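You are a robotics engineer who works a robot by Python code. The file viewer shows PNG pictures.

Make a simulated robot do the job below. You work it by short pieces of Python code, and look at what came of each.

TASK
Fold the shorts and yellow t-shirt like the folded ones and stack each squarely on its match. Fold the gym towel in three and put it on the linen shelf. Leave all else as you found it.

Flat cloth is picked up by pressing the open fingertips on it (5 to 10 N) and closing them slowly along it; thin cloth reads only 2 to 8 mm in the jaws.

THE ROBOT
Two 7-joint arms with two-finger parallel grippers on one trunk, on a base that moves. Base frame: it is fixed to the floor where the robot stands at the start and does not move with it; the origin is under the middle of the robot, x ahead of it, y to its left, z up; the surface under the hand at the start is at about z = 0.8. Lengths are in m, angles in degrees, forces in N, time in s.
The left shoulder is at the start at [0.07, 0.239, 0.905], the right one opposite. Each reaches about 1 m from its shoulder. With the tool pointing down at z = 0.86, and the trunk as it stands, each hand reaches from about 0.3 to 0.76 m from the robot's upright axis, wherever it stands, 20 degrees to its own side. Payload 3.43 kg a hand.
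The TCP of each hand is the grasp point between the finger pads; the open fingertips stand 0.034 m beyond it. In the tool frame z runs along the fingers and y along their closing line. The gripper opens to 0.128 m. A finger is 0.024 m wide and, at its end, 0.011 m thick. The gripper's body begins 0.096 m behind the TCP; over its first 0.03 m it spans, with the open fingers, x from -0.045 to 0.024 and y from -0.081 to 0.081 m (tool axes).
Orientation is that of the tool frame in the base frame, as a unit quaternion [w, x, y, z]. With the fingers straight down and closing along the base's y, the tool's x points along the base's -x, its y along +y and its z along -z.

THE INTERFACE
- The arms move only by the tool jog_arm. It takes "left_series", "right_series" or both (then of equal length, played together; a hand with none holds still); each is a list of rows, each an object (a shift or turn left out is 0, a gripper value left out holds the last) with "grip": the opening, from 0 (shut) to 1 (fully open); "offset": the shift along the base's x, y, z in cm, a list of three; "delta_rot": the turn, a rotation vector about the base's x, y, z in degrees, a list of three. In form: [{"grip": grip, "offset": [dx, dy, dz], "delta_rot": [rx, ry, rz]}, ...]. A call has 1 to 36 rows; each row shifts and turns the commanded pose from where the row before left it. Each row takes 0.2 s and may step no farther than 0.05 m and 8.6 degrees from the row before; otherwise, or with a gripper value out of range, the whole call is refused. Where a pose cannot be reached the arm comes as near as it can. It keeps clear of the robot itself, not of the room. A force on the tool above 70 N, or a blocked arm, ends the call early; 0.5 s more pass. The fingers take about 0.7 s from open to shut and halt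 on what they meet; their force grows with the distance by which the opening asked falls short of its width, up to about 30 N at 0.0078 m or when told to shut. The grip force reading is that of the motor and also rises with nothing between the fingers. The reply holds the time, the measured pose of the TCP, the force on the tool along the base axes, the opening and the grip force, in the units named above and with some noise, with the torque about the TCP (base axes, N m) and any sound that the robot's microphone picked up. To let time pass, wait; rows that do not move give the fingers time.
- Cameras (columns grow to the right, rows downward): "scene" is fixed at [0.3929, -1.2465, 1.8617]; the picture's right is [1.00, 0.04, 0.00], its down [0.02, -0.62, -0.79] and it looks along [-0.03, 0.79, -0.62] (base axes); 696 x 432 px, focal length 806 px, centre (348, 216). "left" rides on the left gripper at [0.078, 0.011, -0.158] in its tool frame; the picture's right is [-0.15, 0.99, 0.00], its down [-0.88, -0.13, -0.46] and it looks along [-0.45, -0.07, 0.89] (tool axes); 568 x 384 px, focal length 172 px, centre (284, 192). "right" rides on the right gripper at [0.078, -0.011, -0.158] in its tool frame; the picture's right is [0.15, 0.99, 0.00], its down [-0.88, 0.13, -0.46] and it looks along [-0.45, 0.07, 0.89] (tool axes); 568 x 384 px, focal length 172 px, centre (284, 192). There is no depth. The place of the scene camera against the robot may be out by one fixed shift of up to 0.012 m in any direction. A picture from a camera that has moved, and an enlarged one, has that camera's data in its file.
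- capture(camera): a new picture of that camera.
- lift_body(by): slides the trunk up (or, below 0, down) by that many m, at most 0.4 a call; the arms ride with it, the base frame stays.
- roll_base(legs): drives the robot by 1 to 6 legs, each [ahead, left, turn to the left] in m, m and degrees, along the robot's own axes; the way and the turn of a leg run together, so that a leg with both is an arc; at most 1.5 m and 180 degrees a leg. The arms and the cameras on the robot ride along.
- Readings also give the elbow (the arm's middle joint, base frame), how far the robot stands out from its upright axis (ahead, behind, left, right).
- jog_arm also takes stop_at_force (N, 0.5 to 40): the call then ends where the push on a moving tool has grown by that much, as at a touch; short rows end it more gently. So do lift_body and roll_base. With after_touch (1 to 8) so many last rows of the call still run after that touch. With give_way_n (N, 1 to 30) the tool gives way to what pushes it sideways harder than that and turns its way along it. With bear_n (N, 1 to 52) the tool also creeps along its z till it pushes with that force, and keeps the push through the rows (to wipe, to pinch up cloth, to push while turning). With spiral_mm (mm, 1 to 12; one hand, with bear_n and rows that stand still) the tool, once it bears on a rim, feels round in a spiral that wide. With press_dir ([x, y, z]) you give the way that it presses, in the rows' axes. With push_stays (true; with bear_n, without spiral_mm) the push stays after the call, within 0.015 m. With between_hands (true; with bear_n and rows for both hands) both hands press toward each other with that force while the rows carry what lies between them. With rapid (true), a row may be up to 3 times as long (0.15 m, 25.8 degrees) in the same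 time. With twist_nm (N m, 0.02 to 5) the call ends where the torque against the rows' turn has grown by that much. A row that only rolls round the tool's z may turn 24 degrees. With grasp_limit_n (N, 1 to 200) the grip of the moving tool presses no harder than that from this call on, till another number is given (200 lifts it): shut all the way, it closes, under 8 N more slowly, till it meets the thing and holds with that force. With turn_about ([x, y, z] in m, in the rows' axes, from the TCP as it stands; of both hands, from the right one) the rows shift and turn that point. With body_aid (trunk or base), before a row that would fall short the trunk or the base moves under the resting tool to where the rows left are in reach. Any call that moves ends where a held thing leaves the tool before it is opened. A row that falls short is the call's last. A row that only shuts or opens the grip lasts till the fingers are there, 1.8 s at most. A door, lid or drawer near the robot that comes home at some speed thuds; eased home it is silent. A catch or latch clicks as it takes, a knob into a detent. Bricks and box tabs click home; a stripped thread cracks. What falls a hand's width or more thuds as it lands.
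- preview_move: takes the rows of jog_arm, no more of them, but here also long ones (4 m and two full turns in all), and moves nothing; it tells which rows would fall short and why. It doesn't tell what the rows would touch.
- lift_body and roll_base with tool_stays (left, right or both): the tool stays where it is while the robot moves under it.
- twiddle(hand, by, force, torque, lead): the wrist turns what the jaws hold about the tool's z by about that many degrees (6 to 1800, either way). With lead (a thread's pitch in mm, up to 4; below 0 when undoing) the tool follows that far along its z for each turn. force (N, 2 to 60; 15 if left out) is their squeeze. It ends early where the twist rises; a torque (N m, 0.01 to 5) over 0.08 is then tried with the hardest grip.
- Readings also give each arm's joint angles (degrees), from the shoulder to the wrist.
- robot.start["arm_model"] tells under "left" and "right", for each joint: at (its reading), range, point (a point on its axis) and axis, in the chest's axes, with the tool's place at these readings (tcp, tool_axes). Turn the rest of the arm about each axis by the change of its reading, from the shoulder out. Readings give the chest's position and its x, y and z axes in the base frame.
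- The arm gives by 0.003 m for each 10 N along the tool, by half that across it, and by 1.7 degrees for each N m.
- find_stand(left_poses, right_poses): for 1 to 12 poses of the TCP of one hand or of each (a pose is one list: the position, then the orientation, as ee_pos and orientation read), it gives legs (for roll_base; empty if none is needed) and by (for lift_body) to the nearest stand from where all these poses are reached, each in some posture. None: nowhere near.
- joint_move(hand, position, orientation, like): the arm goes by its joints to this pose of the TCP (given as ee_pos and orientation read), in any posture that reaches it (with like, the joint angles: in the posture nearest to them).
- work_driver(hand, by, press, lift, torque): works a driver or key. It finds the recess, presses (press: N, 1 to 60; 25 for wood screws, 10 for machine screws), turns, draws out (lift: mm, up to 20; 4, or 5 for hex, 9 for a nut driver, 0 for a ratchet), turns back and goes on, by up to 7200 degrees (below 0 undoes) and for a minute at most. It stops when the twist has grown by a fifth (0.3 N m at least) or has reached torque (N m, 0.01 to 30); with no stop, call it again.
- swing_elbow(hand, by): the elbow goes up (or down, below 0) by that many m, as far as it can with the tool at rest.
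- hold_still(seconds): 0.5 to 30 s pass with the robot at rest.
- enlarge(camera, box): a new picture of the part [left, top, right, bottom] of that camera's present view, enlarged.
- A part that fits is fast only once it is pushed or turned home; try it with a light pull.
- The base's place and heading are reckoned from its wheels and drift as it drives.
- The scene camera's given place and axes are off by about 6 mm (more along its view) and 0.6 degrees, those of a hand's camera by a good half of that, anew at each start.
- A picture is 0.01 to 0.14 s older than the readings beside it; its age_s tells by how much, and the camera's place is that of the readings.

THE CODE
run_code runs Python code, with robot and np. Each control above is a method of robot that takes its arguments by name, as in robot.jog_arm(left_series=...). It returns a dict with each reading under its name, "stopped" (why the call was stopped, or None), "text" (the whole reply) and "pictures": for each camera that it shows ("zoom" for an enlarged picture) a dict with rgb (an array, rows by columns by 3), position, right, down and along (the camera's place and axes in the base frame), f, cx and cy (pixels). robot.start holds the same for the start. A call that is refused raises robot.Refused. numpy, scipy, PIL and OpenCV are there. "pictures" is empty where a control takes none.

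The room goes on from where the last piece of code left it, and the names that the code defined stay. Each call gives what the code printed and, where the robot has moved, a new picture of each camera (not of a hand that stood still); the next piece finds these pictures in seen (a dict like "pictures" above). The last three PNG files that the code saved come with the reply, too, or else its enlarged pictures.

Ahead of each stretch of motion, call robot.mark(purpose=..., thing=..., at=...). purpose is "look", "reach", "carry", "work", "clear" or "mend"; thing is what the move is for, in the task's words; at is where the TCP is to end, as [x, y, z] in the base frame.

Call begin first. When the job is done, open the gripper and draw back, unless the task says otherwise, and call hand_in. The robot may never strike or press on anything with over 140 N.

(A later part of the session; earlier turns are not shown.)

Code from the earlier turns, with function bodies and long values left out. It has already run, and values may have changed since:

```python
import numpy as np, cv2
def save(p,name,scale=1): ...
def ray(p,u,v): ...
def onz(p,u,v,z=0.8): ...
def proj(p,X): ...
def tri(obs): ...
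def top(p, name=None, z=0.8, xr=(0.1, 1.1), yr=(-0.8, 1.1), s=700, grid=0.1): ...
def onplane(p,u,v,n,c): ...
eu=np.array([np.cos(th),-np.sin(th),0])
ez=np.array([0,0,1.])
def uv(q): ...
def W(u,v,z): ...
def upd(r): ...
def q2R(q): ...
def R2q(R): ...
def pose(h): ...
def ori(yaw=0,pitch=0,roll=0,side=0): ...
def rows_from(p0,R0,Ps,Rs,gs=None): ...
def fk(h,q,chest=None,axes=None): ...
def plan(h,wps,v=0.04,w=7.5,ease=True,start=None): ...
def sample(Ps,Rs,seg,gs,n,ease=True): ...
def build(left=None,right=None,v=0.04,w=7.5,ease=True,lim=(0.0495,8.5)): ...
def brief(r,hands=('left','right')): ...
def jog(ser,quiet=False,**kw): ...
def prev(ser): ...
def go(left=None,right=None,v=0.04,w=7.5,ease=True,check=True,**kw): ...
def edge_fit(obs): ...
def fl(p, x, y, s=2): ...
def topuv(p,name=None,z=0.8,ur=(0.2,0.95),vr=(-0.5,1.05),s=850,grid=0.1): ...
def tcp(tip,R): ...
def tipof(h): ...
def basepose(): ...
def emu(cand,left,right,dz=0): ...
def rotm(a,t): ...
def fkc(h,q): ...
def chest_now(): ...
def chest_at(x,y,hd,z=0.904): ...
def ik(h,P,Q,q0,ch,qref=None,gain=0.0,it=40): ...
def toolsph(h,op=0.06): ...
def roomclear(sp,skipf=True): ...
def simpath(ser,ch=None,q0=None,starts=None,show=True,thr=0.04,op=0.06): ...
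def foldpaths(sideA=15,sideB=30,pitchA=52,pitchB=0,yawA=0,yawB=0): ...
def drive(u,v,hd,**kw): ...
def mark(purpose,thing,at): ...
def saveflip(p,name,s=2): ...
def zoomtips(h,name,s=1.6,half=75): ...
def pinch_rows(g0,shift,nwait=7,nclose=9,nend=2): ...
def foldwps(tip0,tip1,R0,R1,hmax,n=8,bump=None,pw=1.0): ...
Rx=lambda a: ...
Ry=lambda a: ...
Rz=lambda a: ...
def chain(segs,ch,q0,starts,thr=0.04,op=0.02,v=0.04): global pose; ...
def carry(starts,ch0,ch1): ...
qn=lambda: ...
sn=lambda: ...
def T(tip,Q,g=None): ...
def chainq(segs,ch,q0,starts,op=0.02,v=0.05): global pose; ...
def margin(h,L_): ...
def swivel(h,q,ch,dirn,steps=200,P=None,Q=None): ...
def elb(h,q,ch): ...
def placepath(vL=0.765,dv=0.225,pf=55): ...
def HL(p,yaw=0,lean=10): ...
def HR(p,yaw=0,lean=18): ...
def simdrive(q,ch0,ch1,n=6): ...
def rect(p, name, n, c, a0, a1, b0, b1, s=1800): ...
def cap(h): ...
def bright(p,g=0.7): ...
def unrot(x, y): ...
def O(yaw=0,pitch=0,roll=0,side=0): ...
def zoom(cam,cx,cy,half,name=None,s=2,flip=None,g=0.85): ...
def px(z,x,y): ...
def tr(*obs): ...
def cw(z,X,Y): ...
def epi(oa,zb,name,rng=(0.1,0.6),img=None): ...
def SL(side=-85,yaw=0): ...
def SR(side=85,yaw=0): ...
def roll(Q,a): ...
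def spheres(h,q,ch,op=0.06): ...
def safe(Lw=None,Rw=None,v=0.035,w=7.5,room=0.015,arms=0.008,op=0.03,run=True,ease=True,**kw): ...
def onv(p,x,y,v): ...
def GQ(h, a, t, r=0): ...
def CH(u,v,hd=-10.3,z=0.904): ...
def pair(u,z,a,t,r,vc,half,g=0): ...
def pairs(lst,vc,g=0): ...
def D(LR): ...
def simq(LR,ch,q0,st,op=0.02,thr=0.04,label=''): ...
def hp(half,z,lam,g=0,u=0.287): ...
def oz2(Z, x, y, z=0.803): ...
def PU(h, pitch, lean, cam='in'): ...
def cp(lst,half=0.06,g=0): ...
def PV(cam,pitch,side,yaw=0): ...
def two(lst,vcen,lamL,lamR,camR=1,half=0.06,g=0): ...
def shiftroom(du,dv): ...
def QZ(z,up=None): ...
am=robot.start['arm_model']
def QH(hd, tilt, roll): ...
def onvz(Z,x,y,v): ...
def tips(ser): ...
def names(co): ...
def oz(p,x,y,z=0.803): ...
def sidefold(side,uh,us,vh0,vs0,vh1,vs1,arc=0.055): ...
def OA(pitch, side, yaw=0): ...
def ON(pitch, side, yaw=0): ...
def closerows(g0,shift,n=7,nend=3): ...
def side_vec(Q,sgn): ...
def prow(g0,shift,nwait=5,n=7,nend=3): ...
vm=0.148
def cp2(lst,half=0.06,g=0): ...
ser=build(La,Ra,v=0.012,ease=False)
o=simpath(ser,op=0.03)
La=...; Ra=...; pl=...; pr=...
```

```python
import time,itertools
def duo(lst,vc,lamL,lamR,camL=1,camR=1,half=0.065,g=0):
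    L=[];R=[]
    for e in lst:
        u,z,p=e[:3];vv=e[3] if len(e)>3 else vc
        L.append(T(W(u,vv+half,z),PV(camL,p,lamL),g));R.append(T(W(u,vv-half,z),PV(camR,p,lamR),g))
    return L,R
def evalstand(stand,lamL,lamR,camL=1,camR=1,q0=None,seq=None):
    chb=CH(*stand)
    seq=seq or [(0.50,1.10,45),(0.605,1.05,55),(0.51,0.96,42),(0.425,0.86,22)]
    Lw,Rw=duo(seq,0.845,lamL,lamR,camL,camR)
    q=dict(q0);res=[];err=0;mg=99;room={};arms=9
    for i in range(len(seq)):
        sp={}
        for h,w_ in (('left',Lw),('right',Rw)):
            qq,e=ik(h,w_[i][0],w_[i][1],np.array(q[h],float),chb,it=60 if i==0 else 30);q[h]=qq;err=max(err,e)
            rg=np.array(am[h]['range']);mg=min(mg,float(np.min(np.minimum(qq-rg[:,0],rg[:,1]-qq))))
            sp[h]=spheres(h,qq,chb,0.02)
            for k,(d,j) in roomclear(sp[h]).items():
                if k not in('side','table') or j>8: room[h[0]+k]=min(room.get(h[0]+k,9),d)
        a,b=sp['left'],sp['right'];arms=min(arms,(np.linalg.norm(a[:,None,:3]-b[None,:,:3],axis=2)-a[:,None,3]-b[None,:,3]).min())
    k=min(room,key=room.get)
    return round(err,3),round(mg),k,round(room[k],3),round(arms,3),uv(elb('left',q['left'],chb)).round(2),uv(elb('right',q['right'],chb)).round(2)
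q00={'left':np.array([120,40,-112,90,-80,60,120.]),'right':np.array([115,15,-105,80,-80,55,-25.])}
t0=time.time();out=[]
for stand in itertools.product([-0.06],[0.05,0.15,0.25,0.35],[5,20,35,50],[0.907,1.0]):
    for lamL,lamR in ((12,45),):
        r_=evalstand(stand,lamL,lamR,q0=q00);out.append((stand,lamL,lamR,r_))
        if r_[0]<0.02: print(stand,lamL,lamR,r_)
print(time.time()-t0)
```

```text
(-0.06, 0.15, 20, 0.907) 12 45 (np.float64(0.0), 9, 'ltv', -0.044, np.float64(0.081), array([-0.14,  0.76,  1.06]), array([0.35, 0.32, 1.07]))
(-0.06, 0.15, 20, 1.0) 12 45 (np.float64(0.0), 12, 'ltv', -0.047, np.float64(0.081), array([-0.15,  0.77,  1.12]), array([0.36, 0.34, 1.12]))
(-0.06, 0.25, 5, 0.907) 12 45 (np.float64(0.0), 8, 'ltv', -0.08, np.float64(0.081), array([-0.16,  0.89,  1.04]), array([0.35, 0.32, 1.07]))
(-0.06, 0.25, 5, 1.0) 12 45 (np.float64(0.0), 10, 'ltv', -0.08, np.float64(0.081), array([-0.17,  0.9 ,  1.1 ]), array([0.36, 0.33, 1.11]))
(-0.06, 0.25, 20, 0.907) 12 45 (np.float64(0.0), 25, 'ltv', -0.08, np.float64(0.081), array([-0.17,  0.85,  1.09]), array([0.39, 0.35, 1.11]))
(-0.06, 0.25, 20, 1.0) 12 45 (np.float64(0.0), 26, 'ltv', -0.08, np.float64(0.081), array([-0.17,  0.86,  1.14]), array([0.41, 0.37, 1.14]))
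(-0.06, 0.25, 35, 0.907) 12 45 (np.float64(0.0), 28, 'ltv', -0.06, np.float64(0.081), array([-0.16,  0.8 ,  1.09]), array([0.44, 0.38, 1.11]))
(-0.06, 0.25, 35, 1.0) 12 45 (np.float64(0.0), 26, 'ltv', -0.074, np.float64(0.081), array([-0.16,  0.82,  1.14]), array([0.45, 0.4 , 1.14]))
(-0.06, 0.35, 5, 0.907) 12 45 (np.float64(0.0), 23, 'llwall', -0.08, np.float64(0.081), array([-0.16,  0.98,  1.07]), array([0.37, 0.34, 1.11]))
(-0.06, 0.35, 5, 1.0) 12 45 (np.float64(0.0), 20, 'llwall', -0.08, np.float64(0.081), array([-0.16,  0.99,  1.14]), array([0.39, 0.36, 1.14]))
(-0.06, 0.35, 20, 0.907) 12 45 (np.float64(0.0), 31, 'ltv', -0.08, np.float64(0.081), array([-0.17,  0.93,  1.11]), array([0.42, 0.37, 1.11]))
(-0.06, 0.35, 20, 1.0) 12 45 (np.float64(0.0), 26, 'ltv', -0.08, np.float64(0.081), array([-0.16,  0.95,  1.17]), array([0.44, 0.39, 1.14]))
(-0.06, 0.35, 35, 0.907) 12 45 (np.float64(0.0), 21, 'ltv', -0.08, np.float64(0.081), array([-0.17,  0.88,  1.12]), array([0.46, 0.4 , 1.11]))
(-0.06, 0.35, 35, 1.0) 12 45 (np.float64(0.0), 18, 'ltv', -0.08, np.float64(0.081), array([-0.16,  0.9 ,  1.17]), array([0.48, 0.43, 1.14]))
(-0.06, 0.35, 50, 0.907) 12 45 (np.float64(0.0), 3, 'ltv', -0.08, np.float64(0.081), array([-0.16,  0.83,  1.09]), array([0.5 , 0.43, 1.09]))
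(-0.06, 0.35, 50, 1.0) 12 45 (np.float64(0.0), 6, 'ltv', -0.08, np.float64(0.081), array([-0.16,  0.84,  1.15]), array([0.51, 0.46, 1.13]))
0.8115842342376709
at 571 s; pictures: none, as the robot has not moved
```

```python
out=[]
for stand in itertools.product([-0.055],[0.05,0.08,0.11,0.14,0.17,0.2],[15,20,25,30,35],[0.88,0.96,1.04]):
    for lamL,lamR in ((8,48),(8,58),(20,58),(8,66)):
        r_=evalstand(stand,lamL,lamR,q0=q00);out.append((stand,lamL,lamR,r_))
good=[o for o in out if o[3][0]<0.004 and o[3][1]>=4]
good.sort(key=lambda o:-o[3][3])
for o in good[:25]: print(o[0],o[1],o[2],[x if isinstance(x,(str,int)) else np.round(x,3).tolist() for x in o[3]])
```

```text
(-0.055, 0.08, 20, 0.96) 20 58 [0.0, 6, 'rshelf', -0.014, 0.093, [-0.12, 0.7, 1.09], [0.37, 0.29, 1.02]]
(-0.055, 0.08, 20, 1.04) 20 58 [0.0, 9, 'rshelf', -0.014, 0.093, [-0.12, 0.71, 1.14], [0.37, 0.29, 1.05]]
(-0.055, 0.08, 25, 1.04) 20 58 [0.0, 16, 'rshelf', -0.014, 0.093, [-0.11, 0.7, 1.13], [0.39, 0.3, 1.06]]
(-0.055, 0.11, 15, 0.96) 20 58 [0.0, 5, 'ltv', -0.014, 0.093, [-0.14, 0.74, 1.09], [0.37, 0.29, 1.01]]
(-0.055, 0.11, 20, 0.88) 20 58 [0.0, 8, 'rshelf', -0.014, 0.092, [-0.12, 0.72, 1.05], [0.37, 0.29, 1.02]]
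(-0.055, 0.11, 20, 0.96) 20 58 [0.0, 13, 'rshelf', -0.014, 0.093, [-0.13, 0.73, 1.1], [0.38, 0.3, 1.05]]
(-0.055, 0.11, 20, 1.04) 20 58 [0.0, 14, 'rshelf', -0.014, 0.093, [-0.13, 0.74, 1.14], [0.39, 0.3, 1.06]]
(-0.055, 0.11, 25, 0.96) 20 58 [0.0, 19, 'rshelf', -0.014, 0.093, [-0.13, 0.72, 1.1], [0.41, 0.31, 1.05]]
(-0.055, 0.11, 25, 1.04) 20 58 [0.0, 21, 'rshelf', -0.014, 0.093, [-0.13, 0.73, 1.14], [0.41, 0.31, 1.06]]
(-0.055, 0.11, 30, 1.04) 20 58 [0.0, 21, 'rshelf', -0.014, 0.093, [-0.12, 0.71, 1.14], [0.43, 0.32, 1.07]]
(-0.055, 0.14, 20, 0.88) 20 58 [0.0, 15, 'ltv', -0.014, 0.093, [-0.14, 0.74, 1.06], [0.39, 0.3, 1.03]]
(-0.055, 0.14, 25, 0.88) 20 58 [0.0, 20, 'rshelf', -0.014, 0.093, [-0.13, 0.73, 1.06], [0.41, 0.3, 1.03]]
(-0.055, 0.14, 30, 0.96) 20 58 [0.0, 29, 'rshelf', -0.014, 0.093, [-0.13, 0.73, 1.1], [0.44, 0.33, 1.05]]
(-0.055, 0.14, 30, 1.04) 20 58 [0.0, 18, 'rshelf', -0.014, 0.093, [-0.13, 0.74, 1.15], [0.45, 0.33, 1.07]]
(-0.055, 0.14, 35, 1.04) 20 58 [0.0, 16, 'rshelf', -0.014, 0.093, [-0.12, 0.72, 1.14], [0.46, 0.35, 1.07]]
(-0.055, 0.17, 30, 0.88) 20 58 [0.0, 16, 'rshelf', -0.014, 0.093, [-0.13, 0.74, 1.06], [0.44, 0.32, 1.04]]
(-0.055, 0.17, 35, 0.96) 20 58 [0.0, 25, 'rshelf', -0.014, 0.093, [-0.13, 0.74, 1.11], [0.47, 0.35, 1.05]]
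(-0.055, 0.14, 25, 0.96) 20 58 [0.0, 24, 'ltv', -0.015, 0.093, [-0.14, 0.74, 1.11], [0.43, 0.32, 1.05]]
(-0.055, 0.2, 35, 0.88) 20 58 [0.002, 8, 'ltv', -0.017, 0.092, [-0.14, 0.75, 1.06], [0.47, 0.34, 1.04]]
(-0.055, 0.11, 15, 1.04) 20 58 [0.0, 7, 'ltv', -0.018, 0.093, [-0.14, 0.75, 1.14], [0.37, 0.29, 1.03]]
(-0.055, 0.14, 25, 1.04) 20 58 [0.0, 21, 'ltv', -0.02, 0.093, [-0.14, 0.75, 1.15], [0.43, 0.32, 1.06]]
(-0.055, 0.17, 25, 0.88) 20 58 [0.0, 26, 'ltv', -0.021, 0.093, [-0.14, 0.76, 1.07], [0.43, 0.31, 1.04]]
(-0.055, 0.17, 30, 0.96) 20 58 [0.0, 27, 'ltv', -0.021, 0.093, [-0.14, 0.75, 1.11], [0.46, 0.34, 1.05]]
(-0.055, 0.14, 15, 0.88) 20 58 [0.0, 7, 'ltv', -0.023, 0.093, [-0.14, 0.76, 1.05], [0.37, 0.29, 1.02]]
(-0.055, 0.14, 20, 0.96) 20 58 [0.0, 17, 'ltv', -0.023, 0.093, [-0.14, 0.76, 1.1], [0.41, 0.31, 1.05]]
at 571 s; pictures: none, as the robot has not moved
```

```python
q00={'left':np.array([120,40,-105,90,-80,60,-40.]),'right':np.array([115,15,-105,80,-80,55,-25.])}
seq=[(0.48,1.08,40),(0.575,1.025,50),(0.51,0.97,48),(0.42,0.865,42)]
out=[]
for stand in itertools.product([-0.06],[0.05,0.08,0.11,0.14],[20,25,30,35],[0.907,0.98,1.05]):
    for lamL,lamR in ((12,52),(15,58),(22,60),(15,64)):
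        r_=evalstand(stand,lamL,lamR,-1,1,q0=q00,seq=seq);out.append((stand,lamL,lamR,r_))
good=[o for o in out if o[3][0]<0.004 and o[3][1]>=8]
good.sort(key=lambda o:-o[3][3])
for o in good[:22]: print(o[0],o[1],o[2],[x if isinstance(x,(str,int)) else np.round(x,3).tolist() for x in o[3]])
```

```text
(-0.06, 0.05, 25, 1.05) 22 60 [0.0, 10, 'ltv', -0.021, 0.058, [-0.19, 0.68, 1.11], [0.35, 0.3, 1.06]]
(-0.06, 0.08, 20, 0.98) 22 60 [0.0, 9, 'ltv', -0.021, 0.058, [-0.21, 0.71, 1.07], [0.36, 0.29, 1.04]]
(-0.06, 0.08, 20, 1.05) 22 60 [0.0, 8, 'ltv', -0.021, 0.058, [-0.21, 0.72, 1.11], [0.36, 0.3, 1.05]]
(-0.06, 0.08, 25, 0.98) 22 60 [0.0, 16, 'ltv', -0.021, 0.058, [-0.2, 0.7, 1.07], [0.38, 0.3, 1.05]]
(-0.06, 0.11, 20, 0.907) 22 60 [0.0, 12, 'ltv', -0.021, 0.058, [-0.22, 0.74, 1.03], [0.36, 0.3, 1.04]]
(-0.06, 0.11, 25, 0.907) 22 60 [0.0, 19, 'ltv', -0.021, 0.058, [-0.21, 0.72, 1.04], [0.38, 0.31, 1.04]]
(-0.06, 0.11, 25, 0.98) 22 60 [0.0, 13, 'ltv', -0.021, 0.058, [-0.21, 0.73, 1.08], [0.4, 0.32, 1.05]]
(-0.06, 0.11, 30, 0.98) 22 60 [0.0, 11, 'ltv', -0.021, 0.058, [-0.21, 0.72, 1.08], [0.41, 0.33, 1.06]]
(-0.06, 0.14, 30, 0.907) 22 60 [0.0, 19, 'ltv', -0.021, 0.058, [-0.22, 0.74, 1.05], [0.42, 0.33, 1.05]]
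(-0.06, 0.14, 35, 0.98) 22 60 [0.0, 9, 'ltv', -0.021, 0.058, [-0.21, 0.73, 1.09], [0.44, 0.35, 1.06]]
(-0.06, 0.11, 20, 0.98) 22 60 [0.0, 14, 'ltv', -0.022, 0.058, [-0.22, 0.74, 1.07], [0.38, 0.3, 1.05]]
(-0.06, 0.14, 30, 0.98) 22 60 [0.0, 10, 'ltv', -0.025, 0.058, [-0.22, 0.75, 1.09], [0.43, 0.34, 1.06]]
(-0.06, 0.14, 25, 0.907) 22 60 [0.0, 21, 'ltv', -0.029, 0.058, [-0.22, 0.75, 1.04], [0.4, 0.32, 1.04]]
(-0.06, 0.14, 25, 0.98) 22 60 [0.0, 11, 'ltv', -0.037, 0.058, [-0.22, 0.76, 1.09], [0.41, 0.33, 1.05]]
(-0.06, 0.14, 20, 0.907) 22 60 [0.0, 18, 'ltv', -0.04, 0.058, [-0.22, 0.76, 1.03], [0.38, 0.31, 1.04]]
(-0.06, 0.08, 20, 0.98) 15 58 [0.0, 8, 'ltv', -0.042, 0.07, [-0.21, 0.72, 1.05], [0.35, 0.3, 1.04]]
(-0.06, 0.08, 20, 0.98) 15 64 [0.0, 11, 'ltv', -0.042, 0.088, [-0.21, 0.72, 1.05], [0.37, 0.28, 1.01]]
(-0.06, 0.08, 20, 1.05) 15 58 [0.0, 9, 'ltv', -0.042, 0.07, [-0.21, 0.72, 1.1], [0.35, 0.3, 1.05]]
(-0.06, 0.08, 25, 0.98) 15 58 [0.001, 8, 'ltv', -0.042, 0.07, [-0.2, 0.71, 1.06], [0.36, 0.31, 1.06]]
(-0.06, 0.08, 25, 0.98) 15 64 [0.001, 8, 'ltv', -0.042, 0.088, [-0.2, 0.71, 1.06], [0.4, 0.3, 1.01]]
(-0.06, 0.08, 25, 1.05) 15 58 [0.0, 10, 'ltv', -0.042, 0.07, [-0.2, 0.71, 1.1], [0.37, 0.31, 1.08]]
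(-0.06, 0.11, 20, 0.907) 15 58 [0.0, 11, 'ltv', -0.042, 0.07, [-0.22, 0.74, 1.02], [0.35, 0.3, 1.05]]
at 571 s; pictures: none, as the robot has not moved
```

```python
seq=[(0.50,1.08,30),(0.575,1.025,45),(0.51,0.97,36),(0.42,0.865,20)]
out=[]
for stand in itertools.product([-0.06],[0.03,0.05,0.07,0.09,0.11],[20,25,30],[0.94,0.98,1.05]):
    for lamL,lamR in ((22,60),(27,60),(27,65),(33,65)):
        r_=evalstand(stand,lamL,lamR,-1,1,q0=q00,seq=seq);out.append((stand,lamL,lamR,r_))
good=[o for o in out if o[3][0]<0.004 and o[3][1]>=8]
good.sort(key=lambda o:-o[3][3])
for o in good[:22]: print(o[0],o[1],o[2],[x if isinstance(x,(str,int)) else np.round(x,3).tolist() for x in o[3]])
Zs=zoom('scene',400,60,110,'zs.png',2,g=0.9)
```

```text
(-0.06, 0.03, 25, 1.05) 33 65 [0.0, 10, 'rshelf', 0.011, 0.052, [-0.09, 0.64, 1.14], [0.36, 0.27, 1.03]]
(-0.06, 0.05, 25, 1.05) 27 60 [0.0, 13, 'rshelf', 0.011, 0.049, [-0.1, 0.66, 1.14], [0.37, 0.29, 1.07]]
(-0.06, 0.05, 25, 1.05) 27 65 [0.0, 15, 'rshelf', 0.011, 0.06, [-0.1, 0.66, 1.14], [0.38, 0.28, 1.02]]
(-0.06, 0.05, 25, 1.05) 33 65 [0.0, 15, 'rshelf', 0.011, 0.052, [-0.1, 0.66, 1.14], [0.38, 0.28, 1.02]]
(-0.06, 0.05, 30, 1.05) 33 65 [0.001, 8, 'rshelf', 0.011, 0.049, [-0.09, 0.64, 1.14], [0.41, 0.29, 1.02]]
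(-0.06, 0.07, 20, 0.98) 27 65 [0.0, 9, 'rshelf', 0.011, 0.06, [-0.11, 0.69, 1.1], [0.38, 0.27, 1.02]]
(-0.06, 0.07, 20, 0.98) 33 65 [0.0, 9, 'rshelf', 0.011, 0.052, [-0.11, 0.69, 1.11], [0.38, 0.27, 1.02]]
(-0.06, 0.07, 20, 1.05) 27 60 [0.0, 9, 'rshelf', 0.011, 0.049, [-0.11, 0.7, 1.14], [0.36, 0.28, 1.05]]
(-0.06, 0.07, 20, 1.05) 27 65 [0.0, 11, 'rshelf', 0.011, 0.06, [-0.11, 0.7, 1.14], [0.38, 0.27, 1.02]]
(-0.06, 0.07, 20, 1.05) 33 65 [0.0, 11, 'rshelf', 0.011, 0.052, [-0.11, 0.7, 1.15], [0.38, 0.27, 1.02]]
(-0.06, 0.07, 25, 0.98) 33 65 [0.0, 18, 'rshelf', 0.011, 0.052, [-0.11, 0.67, 1.11], [0.4, 0.28, 1.02]]
(-0.06, 0.07, 25, 1.05) 27 60 [0.0, 17, 'rshelf', 0.011, 0.049, [-0.11, 0.68, 1.14], [0.39, 0.3, 1.06]]
(-0.06, 0.07, 25, 1.05) 27 65 [0.0, 18, 'rshelf', 0.011, 0.06, [-0.11, 0.68, 1.14], [0.4, 0.28, 1.02]]
(-0.06, 0.07, 25, 1.05) 33 65 [0.0, 18, 'rshelf', 0.011, 0.052, [-0.1, 0.68, 1.15], [0.4, 0.28, 1.02]]
(-0.06, 0.07, 30, 1.05) 27 60 [0.003, 8, 'rshelf', 0.011, 0.048, [-0.1, 0.67, 1.14], [0.41, 0.3, 1.07]]
(-0.06, 0.07, 30, 1.05) 27 65 [0.003, 8, 'rshelf', 0.011, 0.059, [-0.1, 0.67, 1.14], [0.42, 0.29, 1.02]]
(-0.06, 0.07, 30, 1.05) 33 65 [0.0, 14, 'rshelf', 0.011, 0.052, [-0.1, 0.66, 1.15], [0.42, 0.29, 1.02]]
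(-0.06, 0.09, 20, 0.94) 27 60 [0.0, 8, 'rshelf', 0.011, 0.049, [-0.12, 0.7, 1.08], [0.37, 0.28, 1.05]]
(-0.06, 0.09, 20, 0.94) 27 65 [0.0, 12, 'rshelf', 0.011, 0.06, [-0.12, 0.7, 1.08], [0.39, 0.28, 1.02]]
(-0.06, 0.09, 20, 0.94) 33 65 [0.0, 12, 'rshelf', 0.011, 0.052, [-0.12, 0.7, 1.09], [0.39, 0.28, 1.02]]
(-0.06, 0.09, 20, 0.98) 27 60 [0.0, 11, 'rshelf', 0.011, 0.049, [-0.12, 0.71, 1.11], [0.37, 0.29, 1.06]]
(-0.06, 0.09, 20, 0.98) 27 65 [0.0, 14, 'rshelf', 0.011, 0.06, [-0.12, 0.71, 1.11], [0.39, 0.28, 1.02]]
at 571 s; pictures: zs.png
```

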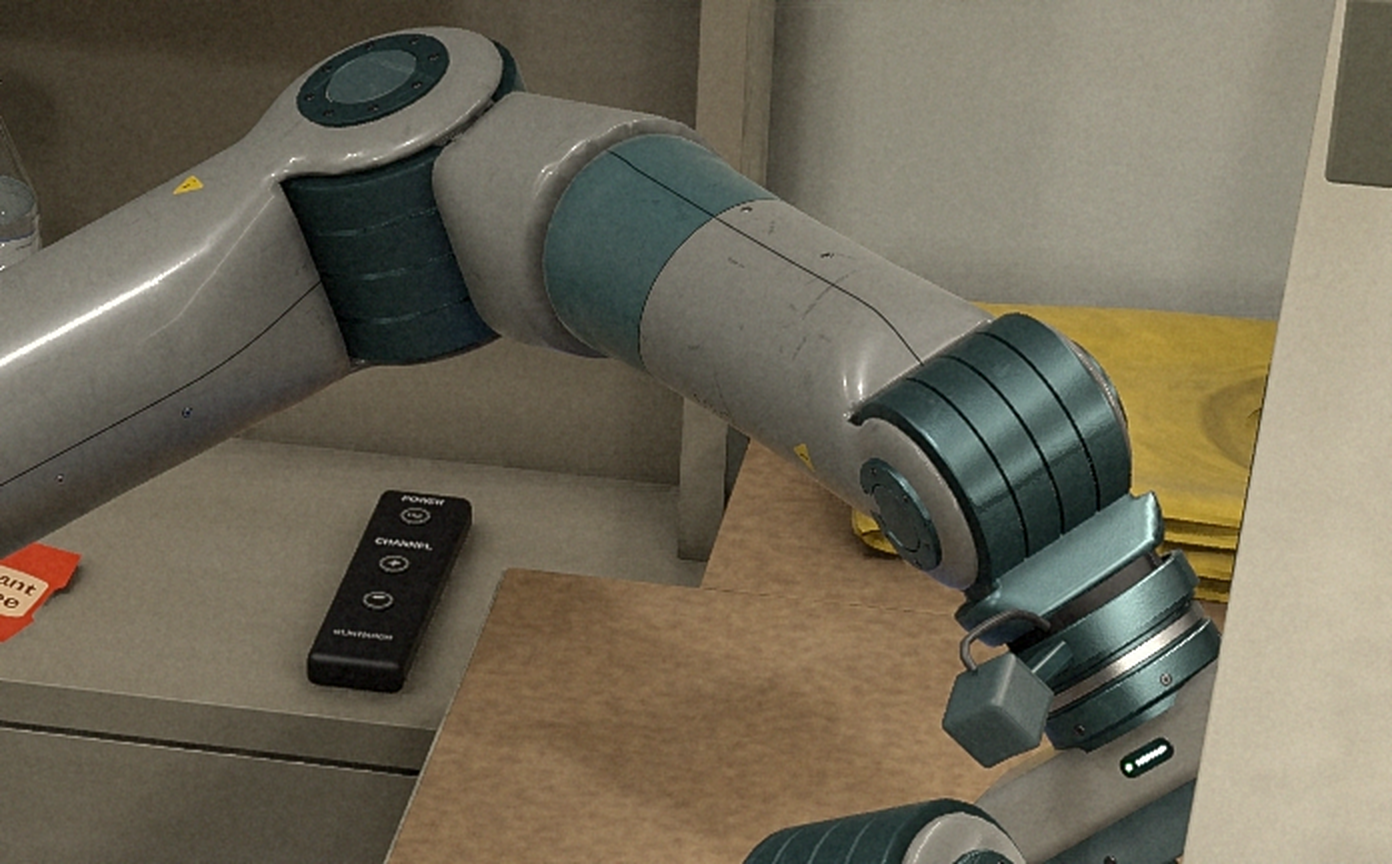

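```python
lamL,lamR,HALF=27,60,0.066
def pairw(lst,g=0,half=None):
    half=HALF if half is None else half
    L=[];R=[]
    for e in lst:
        u,v_,z,p=e[:4];yaw=e[4] if len(e)>4 else 0;gg=e[5] if len(e)>5 else g
        d=np.array([-np.sin(np.radians(yaw)),np.cos(np.radians(yaw))])*half
        L.append(T(W(u+d[0],v_+d[1],z),PV(-1,p,lamL,yaw),gg));R.append(T(W(u-d[0],v_-d[1],z+0.005),PV(1,p,lamR,yaw),gg))
    return L,R
ch=chest_now()
Lp,Rp=pairw([(0.555,0.170,0.875,18),(0.555,0.170,0.822,15)],g=0.34)
Lp=[T(W(0.61,0.24,0.895),PV(-1,30,0),0.34)]+Lp;Rp=[T(W(0.60,0.08,0.895),PV(1,30,45),0.34)]+Rp
q1,s1=simq((Lp,Rp),ch,qn(),sn(),label='pick',op=0.045)
Lq,Rq=pairw([(0.57,0.17,0.90,22),(0.55,0.175,0.99,28),(0.49,0.19,1.06,25)])
q2,s2=simq((Lq,Rq),ch,q1,s1,label='lift')
chA=CH(-0.06,0.07,25,0.907);chB=CH(-0.06,0.07,25,1.04)
simdrive(q2,ch,chA)
s3=carry(s2,ch,chB);print({h:uv(s3[h][0]).round(3) for h in s3})
Lr,Rr=pairw([(0.42,0.65,1.15,25,20),(0.46,0.78,1.10,28,6),(0.50,0.85,1.075,30,0)])
q4,s4=simq((Lr,Rr),chB,q2,s3,label='over')
Ls,Rs=pairw([(0.565,0.85,1.025,45),(0.51,0.85,0.97,36),(0.42,0.85,0.865,20)])
q5,s5=simq((Ls,Rs),chB,q4,s4,label='lay')
```

```text
pick | l n10 e0.000 mg(18, 6) j6 q[120, 15, -115, 85, -85, 96, -25] el[0.23, 0.44, 1.11] | r n10 e0.000 mg(42, 2) j7 q[90, 34, -83, 89, -57, 44, -56] el[0.37, -0.33, 0.91] arms0.04 {'r:table': (0.034, 9, 35)}
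lift | l n7 e0.000 mg(10, 6) j4 q[141, 18, -111, 85, -77, 105, -31] el[0.12, 0.44, 1.23] | r n7 e0.000 mg(51, 4) j5 q[112, 33, -79, 93, -57, 49, -41] el[0.34, -0.32, 1.06] arms0.05 {'l:shelf': (0.021, 3, 11), 'r:shelf': (0.018, 4, 24)}
drive {('right', 'shelf'): (0.003, 0.6, 25)}
{'left': array([0.339, 0.569, 1.22 ]), 'right': array([0.428, 0.453, 1.213])}
over | l n9 e0.000 mg(12, 6) j14 q[112, 20, -105, 30, -86, 67, -108] el[-0.01, 0.63, 1.19] | r n9 e0.000 mg(15, 2) j11 q[112, -8, -108, 51, -91, 29, 1] el[0.36, 0.28, 1.19] arms0.05 {'l:board': (0.026, 8, 23), 'r:shelf': (-0.029, 0, 35)}
lay | l n8 e0.000 mg(23, 4) j9 q[106, 35, -117, 63, -97, 59, -88] el[-0.11, 0.68, 1.13] | r n8 e0.000 mg(15, 2) j13 q[96, -7, -109, 65, -133, 27, 44] el[0.38, 0.3, 1.08] arms0.05 {'l:tv': (0.022, 7, 43), 'l:board': (0.007, 6, 23), 'r:shelf': (0.002, 1, 23)}
at 571 s; pictures: none, as the robot has not moved
```

```python
lamL,lamR,HALF=30,60,0.061
Lp,Rp=pairw([(0.555,0.166,0.875,18),(0.555,0.166,0.822,15)],g=0.34)
Lp=[T(W(0.61,0.235,0.895),PV(-1,30,0),0.34)]+Lp;Rp=[T(W(0.60,0.08,0.895),PV(1,30,45),0.34)]+Rp
q1,s1=simq((Lp,Rp),ch,qn(),sn(),label='pick',op=0.045)
Lq,Rq=pairw([(0.565,0.166,0.90,22),(0.54,0.17,0.985,28),(0.49,0.23,1.045,26,-4),(0.48,0.36,1.05,25,-12)])
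q2,s2=simq((Lq,Rq),ch,q1,s1,label='lift')
for zc in (0.98,1.04):
    chB=CH(-0.06,0.07,25,zc)
    simdrive(q2,ch,chA)
    s3=carry(s2,ch,chA);print({h:uv(s3[h][0]).round(3) for h in s3})
    q3={h:ik(h,s3[h][0],s3[h][1],q2[h],chB,it=60)[0] for h in q2}
    Lr,Rr=pairw([(0.40,0.74,1.07,25,12),(0.49,0.844,1.07,30,0)])
    q4,s4=simq((Lr,Rr),chB,q3,s3,label='over')
    Ls,Rs=pairw([(0.56,0.844,1.02,45),(0.51,0.844,0.97,36),(0.42,0.844,0.865,15)])
    q5,s5=simq((Ls,Rs),chB,q4,s4,label='lay')
```

```text
pick | l n11 e0.000 mg(16, 6) j5 q[119, 12, -116, 83, -85, 98, -24] el[0.24, 0.42, 1.11] | r n11 e0.000 mg(42, 2) j6 q[90, 34, -83, 89, -57, 44, -55] el[0.37, -0.33, 0.91] arms0.04 {'r:table': (0.034, 10, 35)}
lift | l n11 e0.000 mg(11, 6) j6 q[143, 39, -112, 96, -88, 101, -50] el[0.05, 0.57, 1.18] | r n11 e0.000 mg(36, 2) j10 q[126, 13, -96, 95, -81, 31, 2] el[0.31, -0.19, 1.16] arms0.04 {'l:shelf': (0.03, 3, 11), 'r:shelf': (0.033, 4, 24)}
drive {('right', 'shelf'): (0.052, 1.0, 35)}
{'left': array([0.244, 0.704, 1.076]), 'right': array([0.302, 0.582, 1.07 ])}
over | l n8 e0.000 mg(20, 6) j14 q[116, 19, -106, 31, -89, 70, -105] el[-0.02, 0.62, 1.16] | r n8 e0.000 mg(14, 2) j11 q[115, -9, -106, 47, -83, 33, -6] el[0.34, 0.28, 1.15] arms0.04 {'l:board': (0.035, 7, 23)}
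lay | l n8 e0.000 mg(24, 4) j10 q[111, 32, -116, 61, -96, 68, -90] el[-0.09, 0.67, 1.1] | r n8 e0.000 mg(14, 2) j15 q[105, -8, -115, 64, -114, 22, 41] el[0.37, 0.29, 1.08] arms0.04 {'l:board': (0.025, 6, 23), 'r:shelf': (0.009, 1, 23)}
drive {('right', 'shelf'): (0.052, 1.0, 35)}
{'left': array([0.244, 0.704, 1.076]), 'right': array([0.302, 0.582, 1.07 ])}
over | l n8 e0.000 mg(23, 6) j12 q[114, 25, -108, 45, -92, 66, -96] el[-0.05, 0.65, 1.2] | r n8 e0.000 mg(14, 2) j11 q[115, -9, -116, 53, -87, 24, 6] el[0.35, 0.28, 1.21] arms0.04 {'l:board': (0.035, 7, 23)}
lay | l n8 e0.000 mg(29, 3) j8 q[107, 32, -118, 63, -99, 64, -86] el[-0.09, 0.68, 1.14] | r n8 e0.000 mg(13, 2) j15 q[99, -8, -115, 64, -126, 21, 48] el[0.37, 0.3, 1.1] arms0.04 {'l:board': (0.025, 6, 23), 'r:shelf': (0.009, 1, 23)}
at 571 s; pictures: none, as the robot has not moved
```

```python
Lp,Rp=pairw([(0.555,0.166,0.875,18),(0.555,0.166,0.833,15)],g=0.35)
Lp=[T(W(0.61,0.235,0.895),PV(-1,30,0),0.35)]+Lp;Rp=[T(W(0.60,0.08,0.895),PV(1,30,45),0.35)]+Rp
mark('reach','yellow t-shirt',Lp[-1][0])
r=safe(Lp,Rp,v=0.03,room=0.008,op=0.045)
Zl=zoom('left',284,150,100,'zl.png',2,g=1.1,flip=False)
Zr=zoom('right',284,150,100,'zr.png',2,g=1.1,flip=False)
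```

```text
clear: {} arms 0.04 8 ikerr {'left': np.float64(0.0), 'right': np.float64(0.0)}
  end q left [ 120.   12. -115.   82.  -84.   98.  -25.]
  end q right [ 91.  34. -82.  89. -56.  45. -55.]
rows 11 margins {'left': (16, 6), 'right': (42, 2)}
t 574.7 stopped: None
  left [0.5765, 0.1093, 0.8614] uv [0.548 0.211 0.861] F [-0.8, -0.7, 1.7] open 0.0445 gf 0.1 elb [0.36, 0.309, 1.116] q [121.6, 13.0, -116.1, 83.8, -83.7, 97.4, -24.7]
  right [0.5548, -0.0239, 0.8544] uv [0.55  0.076 0.854] F [-1.8, -2.3, -2.4] open 0.0442 gf 0.0 elb [0.229, -0.435, 0.92] q [91.3, 33.3, -81.9, 89.7, -57.1, 44.6, -54.1]
   left joints allow a turn about the tool's z of [140.0, -200.0];   right joints allow a turn about the tool's z of [290.0, -120.0];   trunk travel left (down, up) [-0.388, 0.552];   robot x, y, heading [-0.1299, 0.0841, -10.2];   chest position [-0.1234, 0.085, 0.9063];   stops so far 1;
at 575 s; pictures: scene, right, left, zl.png, zr.png
```

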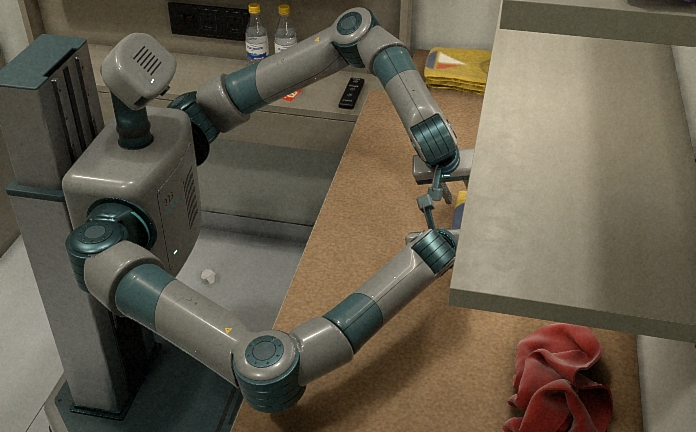

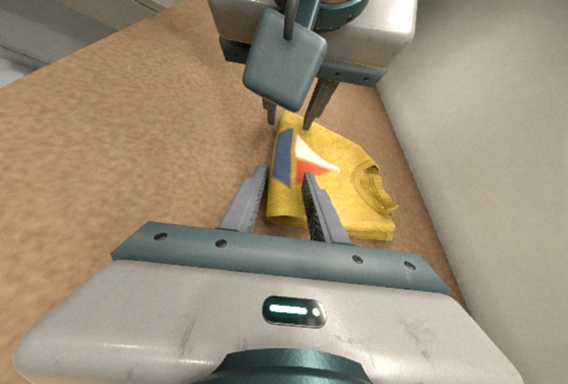

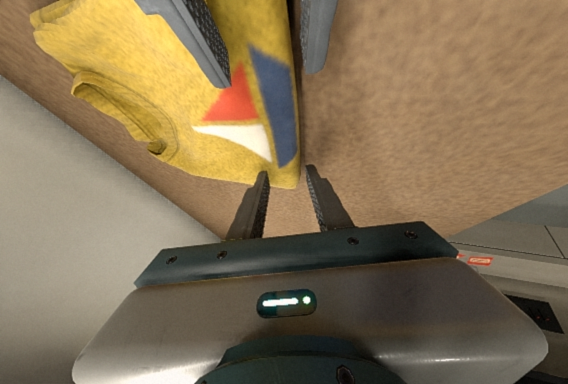

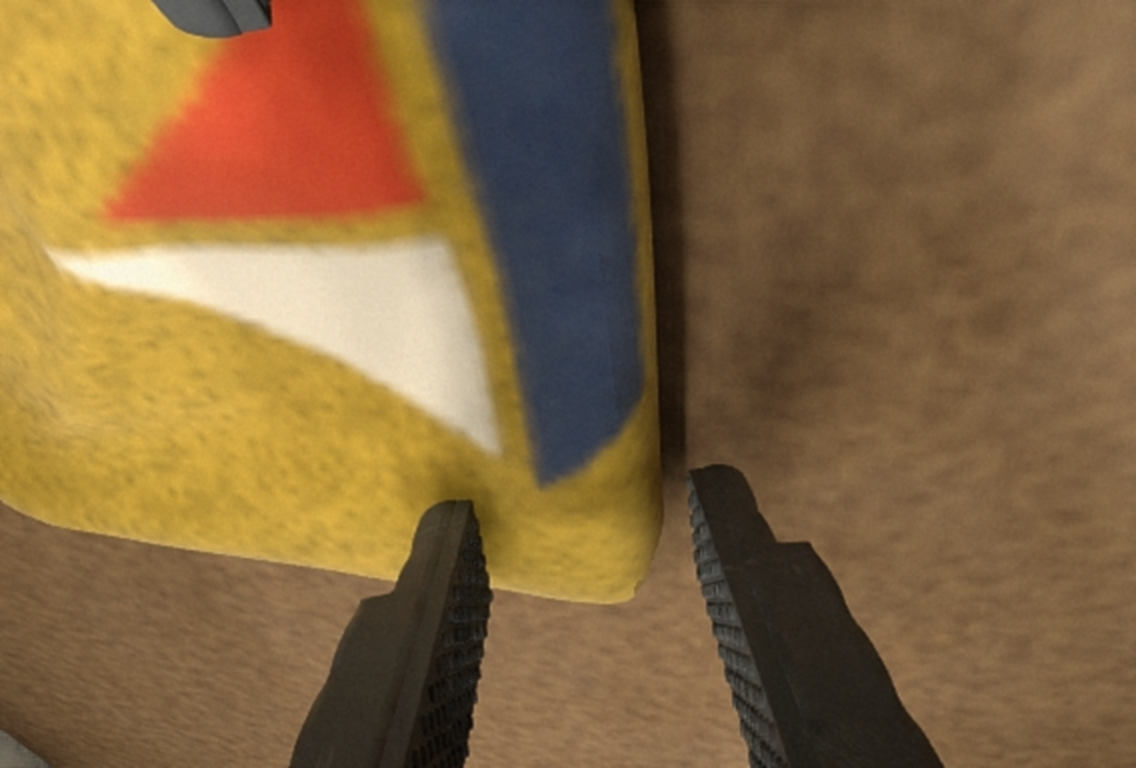

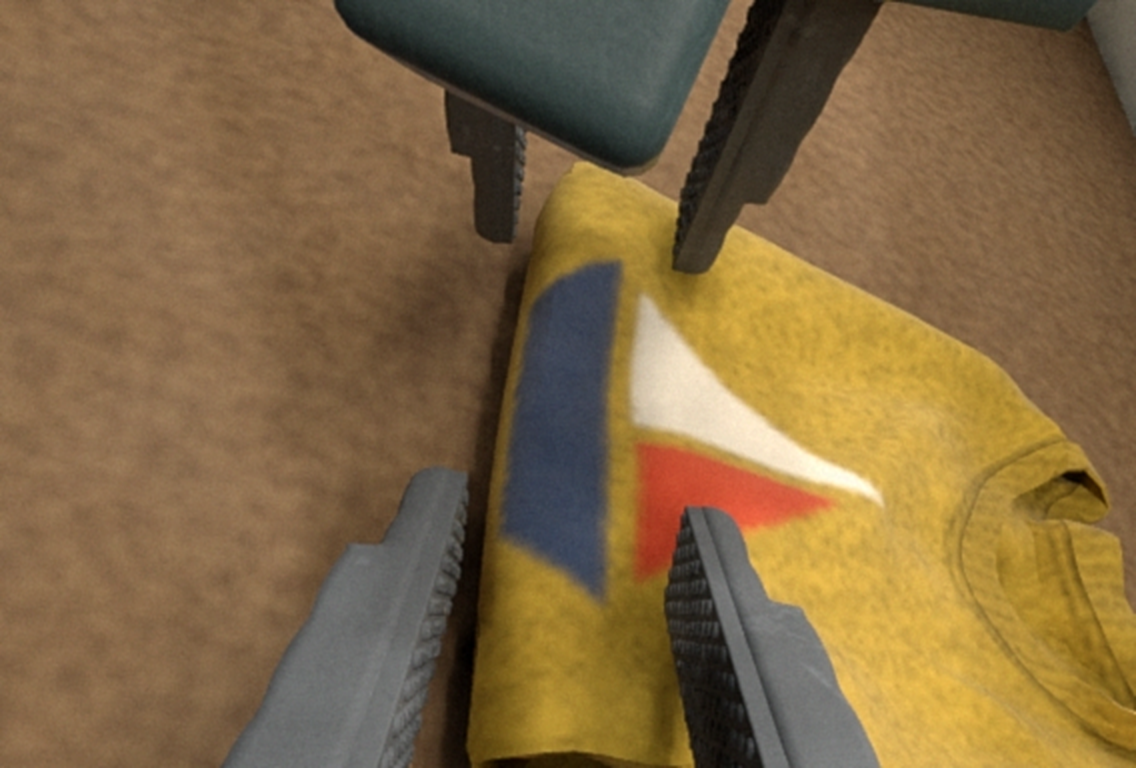

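```python
mark('work','yellow t-shirt',W(0.57,0.166,0.90))
r=jog({'left_series':[{'offset':[0,0,-0.9]}],'right_series':[{'offset':[0,0,-0.9]}]},quiet=True)
r=jog({'left_series':prow(0.35,0.017*eu,6,8,3),'right_series':prow(0.35,0.017*eu,6,8,3)},bear_n=7,press_dir=[0,0,-1])
print(uv(tipof('left')),uv(tipof('right')))
Lq,Rq=pairw([(0.573,0.166,0.85,19),(0.565,0.166,0.90,22)])
r=safe(Lq,Rq,v=0.02,room=-0.01)
Zl=zoom('left',260,130,140,'zl.png',2,g=1.0,flip=False)
Zr=zoom('right',300,160,100,'zr.png',2,g=1.0,flip=False)
```

```text
t 579.1 stopped: None
  left [0.5919, 0.1048, 0.8431] uv [0.564 0.209 0.843] F [-3.1, -1.6, 5.6] open 0.008 gf 18.5 elb [0.368, 0.298, 1.1001] q [119.0, 11.8, -116.8, 80.3, -85.2, 96.4, -26.2]
  right [0.5694, -0.0273, 0.8312] uv [0.565 0.075 0.831] F [-7.4, -1.2, 7.9] open 0.008 gf 17.2 elb [0.236, -0.427, 0.898] q [87.9, 31.9, -80.5, 85.7, -56.2, 45.7, -58.8]
   left joints allow a turn about the tool's z of [140.0, -200.0];   right joints allow a turn about the tool's z of [300.0, -120.0];   trunk travel left (down, up) [-0.388, 0.552];   robot x, y, heading [-0.13, 0.0841, -10.2];   chest position [-0.1254, 0.0849, 0.9063];   stops so far 1;
[0.571 0.226 0.815] [0.569 0.105 0.815]
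clear: {('right', 'table'): (0.022, 'row', 0, 'sph', 35)} arms 0.04 0 ikerr {'left': np.float64(0.0), 'right': np.float64(0.0)}
  end q left [ 126.   12. -115.   82.  -86.   98.  -25.]
  end q right [ 95.  33. -80.  88. -58.  46. -55.]
rows 6 margins {'left': (17, 6), 'right': (55, 2)}
t 580.9 stopped: None
  left [0.5844, 0.1085, 0.9241] uv [0.556 0.211 0.924] F [-0.4, -1.2, 0.9] open 0.0077 gf 18.3 elb [0.342, 0.315, 1.145] q [126.0, 13.4, -114.4, 83.3, -86.2, 98.5, -24.5]
  right [0.5655, -0.025, 0.916] uv [0.561 0.077 0.916] F [-1.4, -1.3, -4.0] open 0.0077 gf 16.6 elb [0.231, -0.43, 0.95] q [95.7, 32.5, -79.7, 88.4, -60.2, 46.0, -53.4]
   left joints allow a turn about the tool's z of [140.0, -200.0];   right joints allow a turn about the tool's z of [300.0, -120.0];   trunk travel left (down, up) [-0.388, 0.552];   robot x, y, heading [-0.13, 0.0841, -10.2];   chest position [-0.1235, 0.0849, 0.9062];   stops so far 1;
at 581 s; pictures: scene, right, left, zl.png, zr.png
```

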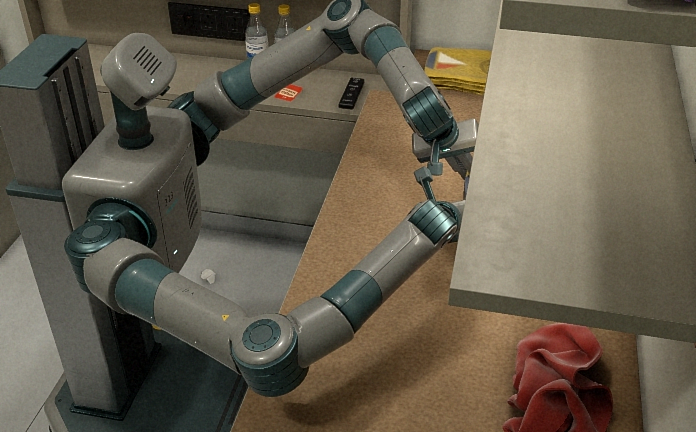

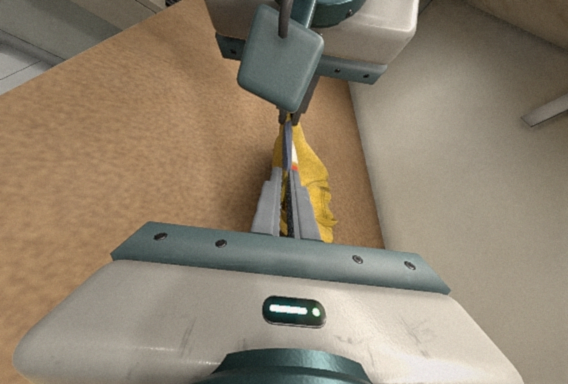

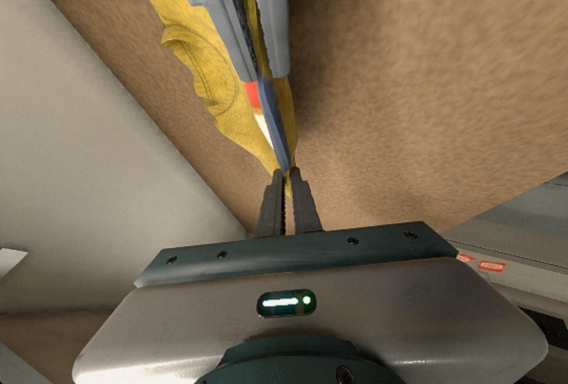

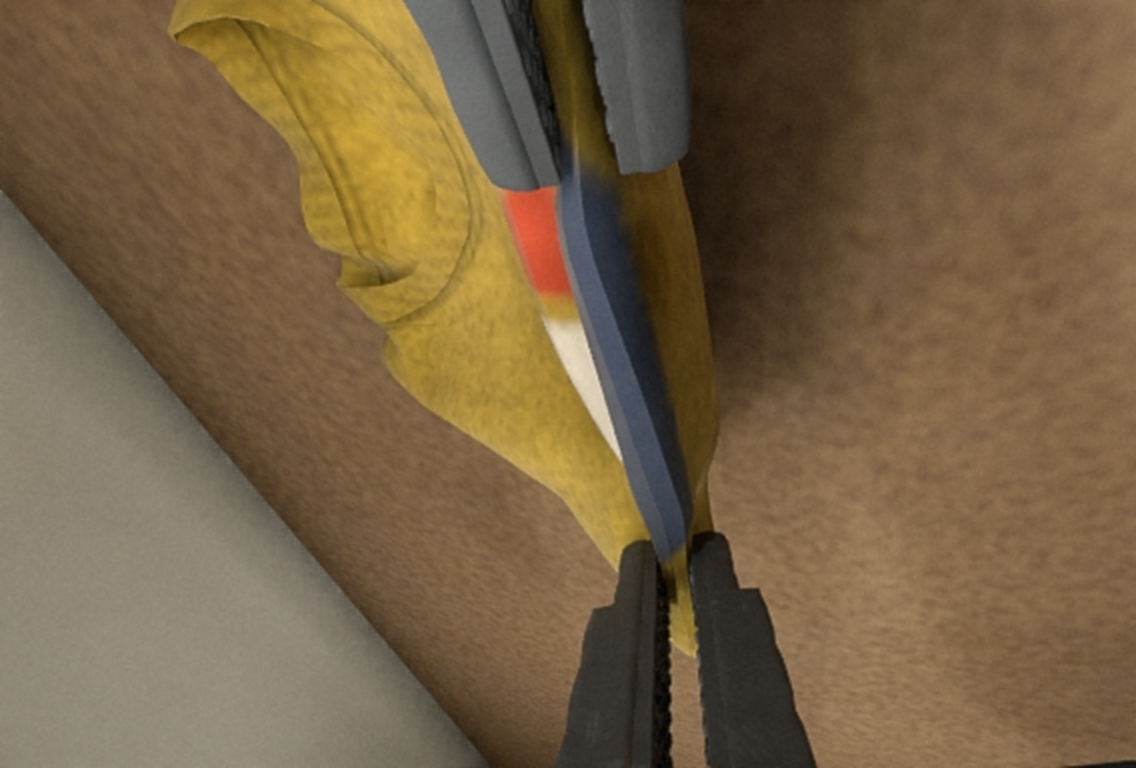

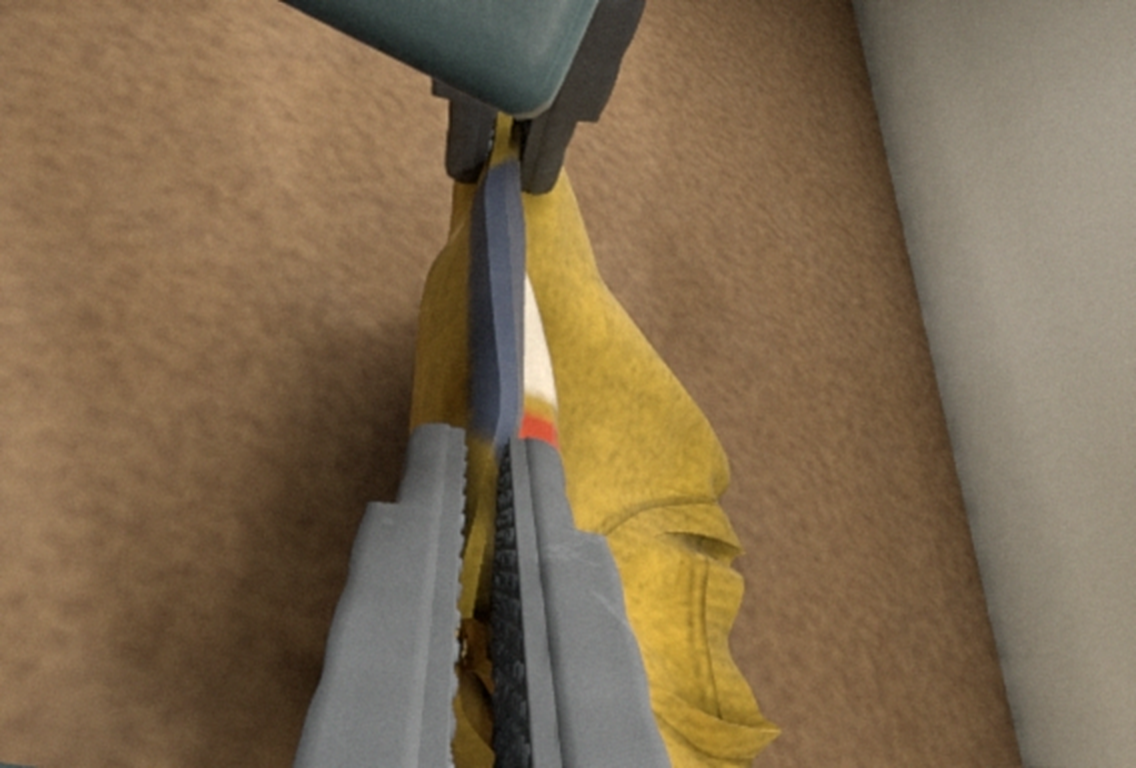

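```python
Lq,Rq=pairw([(0.54,0.17,0.985,28),(0.49,0.23,1.045,26,-4),(0.48,0.36,1.05,25,-12)])
mark('carry','yellow t-shirt',W(0.43,0.84,0.88))
r=safe(Lq,Rq,v=0.028,room=0.01)
Zs=zoom('scene',420,130,110,'zs.png',2,g=1.0)
simdrive(qn(),chest_now(),chA)
```

```text
clear: {('left', 'shelf'): (0.03, 'row', 1, 'sph', 13), ('right', 'shelf'): (0.035, 'row', 4, 'sph', 24)} arms 0.038 10 ikerr {'left': np.float64(0.0), 'right': np.float64(0.0)}
  end q left [ 144.   39. -113.   96.  -88.  100.  -50.]
  end q right [124.  13. -93.  94. -83.  33.   3.]
rows 13 margins {'left': (11, 6), 'right': (36, 2)}
t 585.1 stopped: None
  left [0.5412, 0.3144, 1.0765] uv [0.476 0.406 1.077] F [-0.1, -0.6, 0.8] open 0.0077 gf 18.2 elb [0.233, 0.515, 1.191] q [146.1, 39.1, -115.7, 96.5, -86.3, 98.8, -50.1]
  right [0.4955, 0.1876, 1.0698] uv [0.454 0.273 1.07 ] F [-1.0, -1.6, -3.9] open 0.0077 gf 16.6 elb [0.227, -0.289, 1.151] q [125.4, 13.1, -94.1, 94.4, -82.8, 32.6, 2.3]
   left joints allow a turn about the tool's z of [120.0, -220.0];   right joints allow a turn about the tool's z of [290.0, -170.0];   trunk travel left (down, up) [-0.388, 0.552];   robot x, y, heading [-0.1299, 0.0841, -10.1];   chest position [-0.124, 0.0865, 0.9068];   stops so far 1;
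drive {('right', 'shelf'): (0.05, 1.0, 35)}
at 585 s; pictures: scene, right, left, zs.png
```

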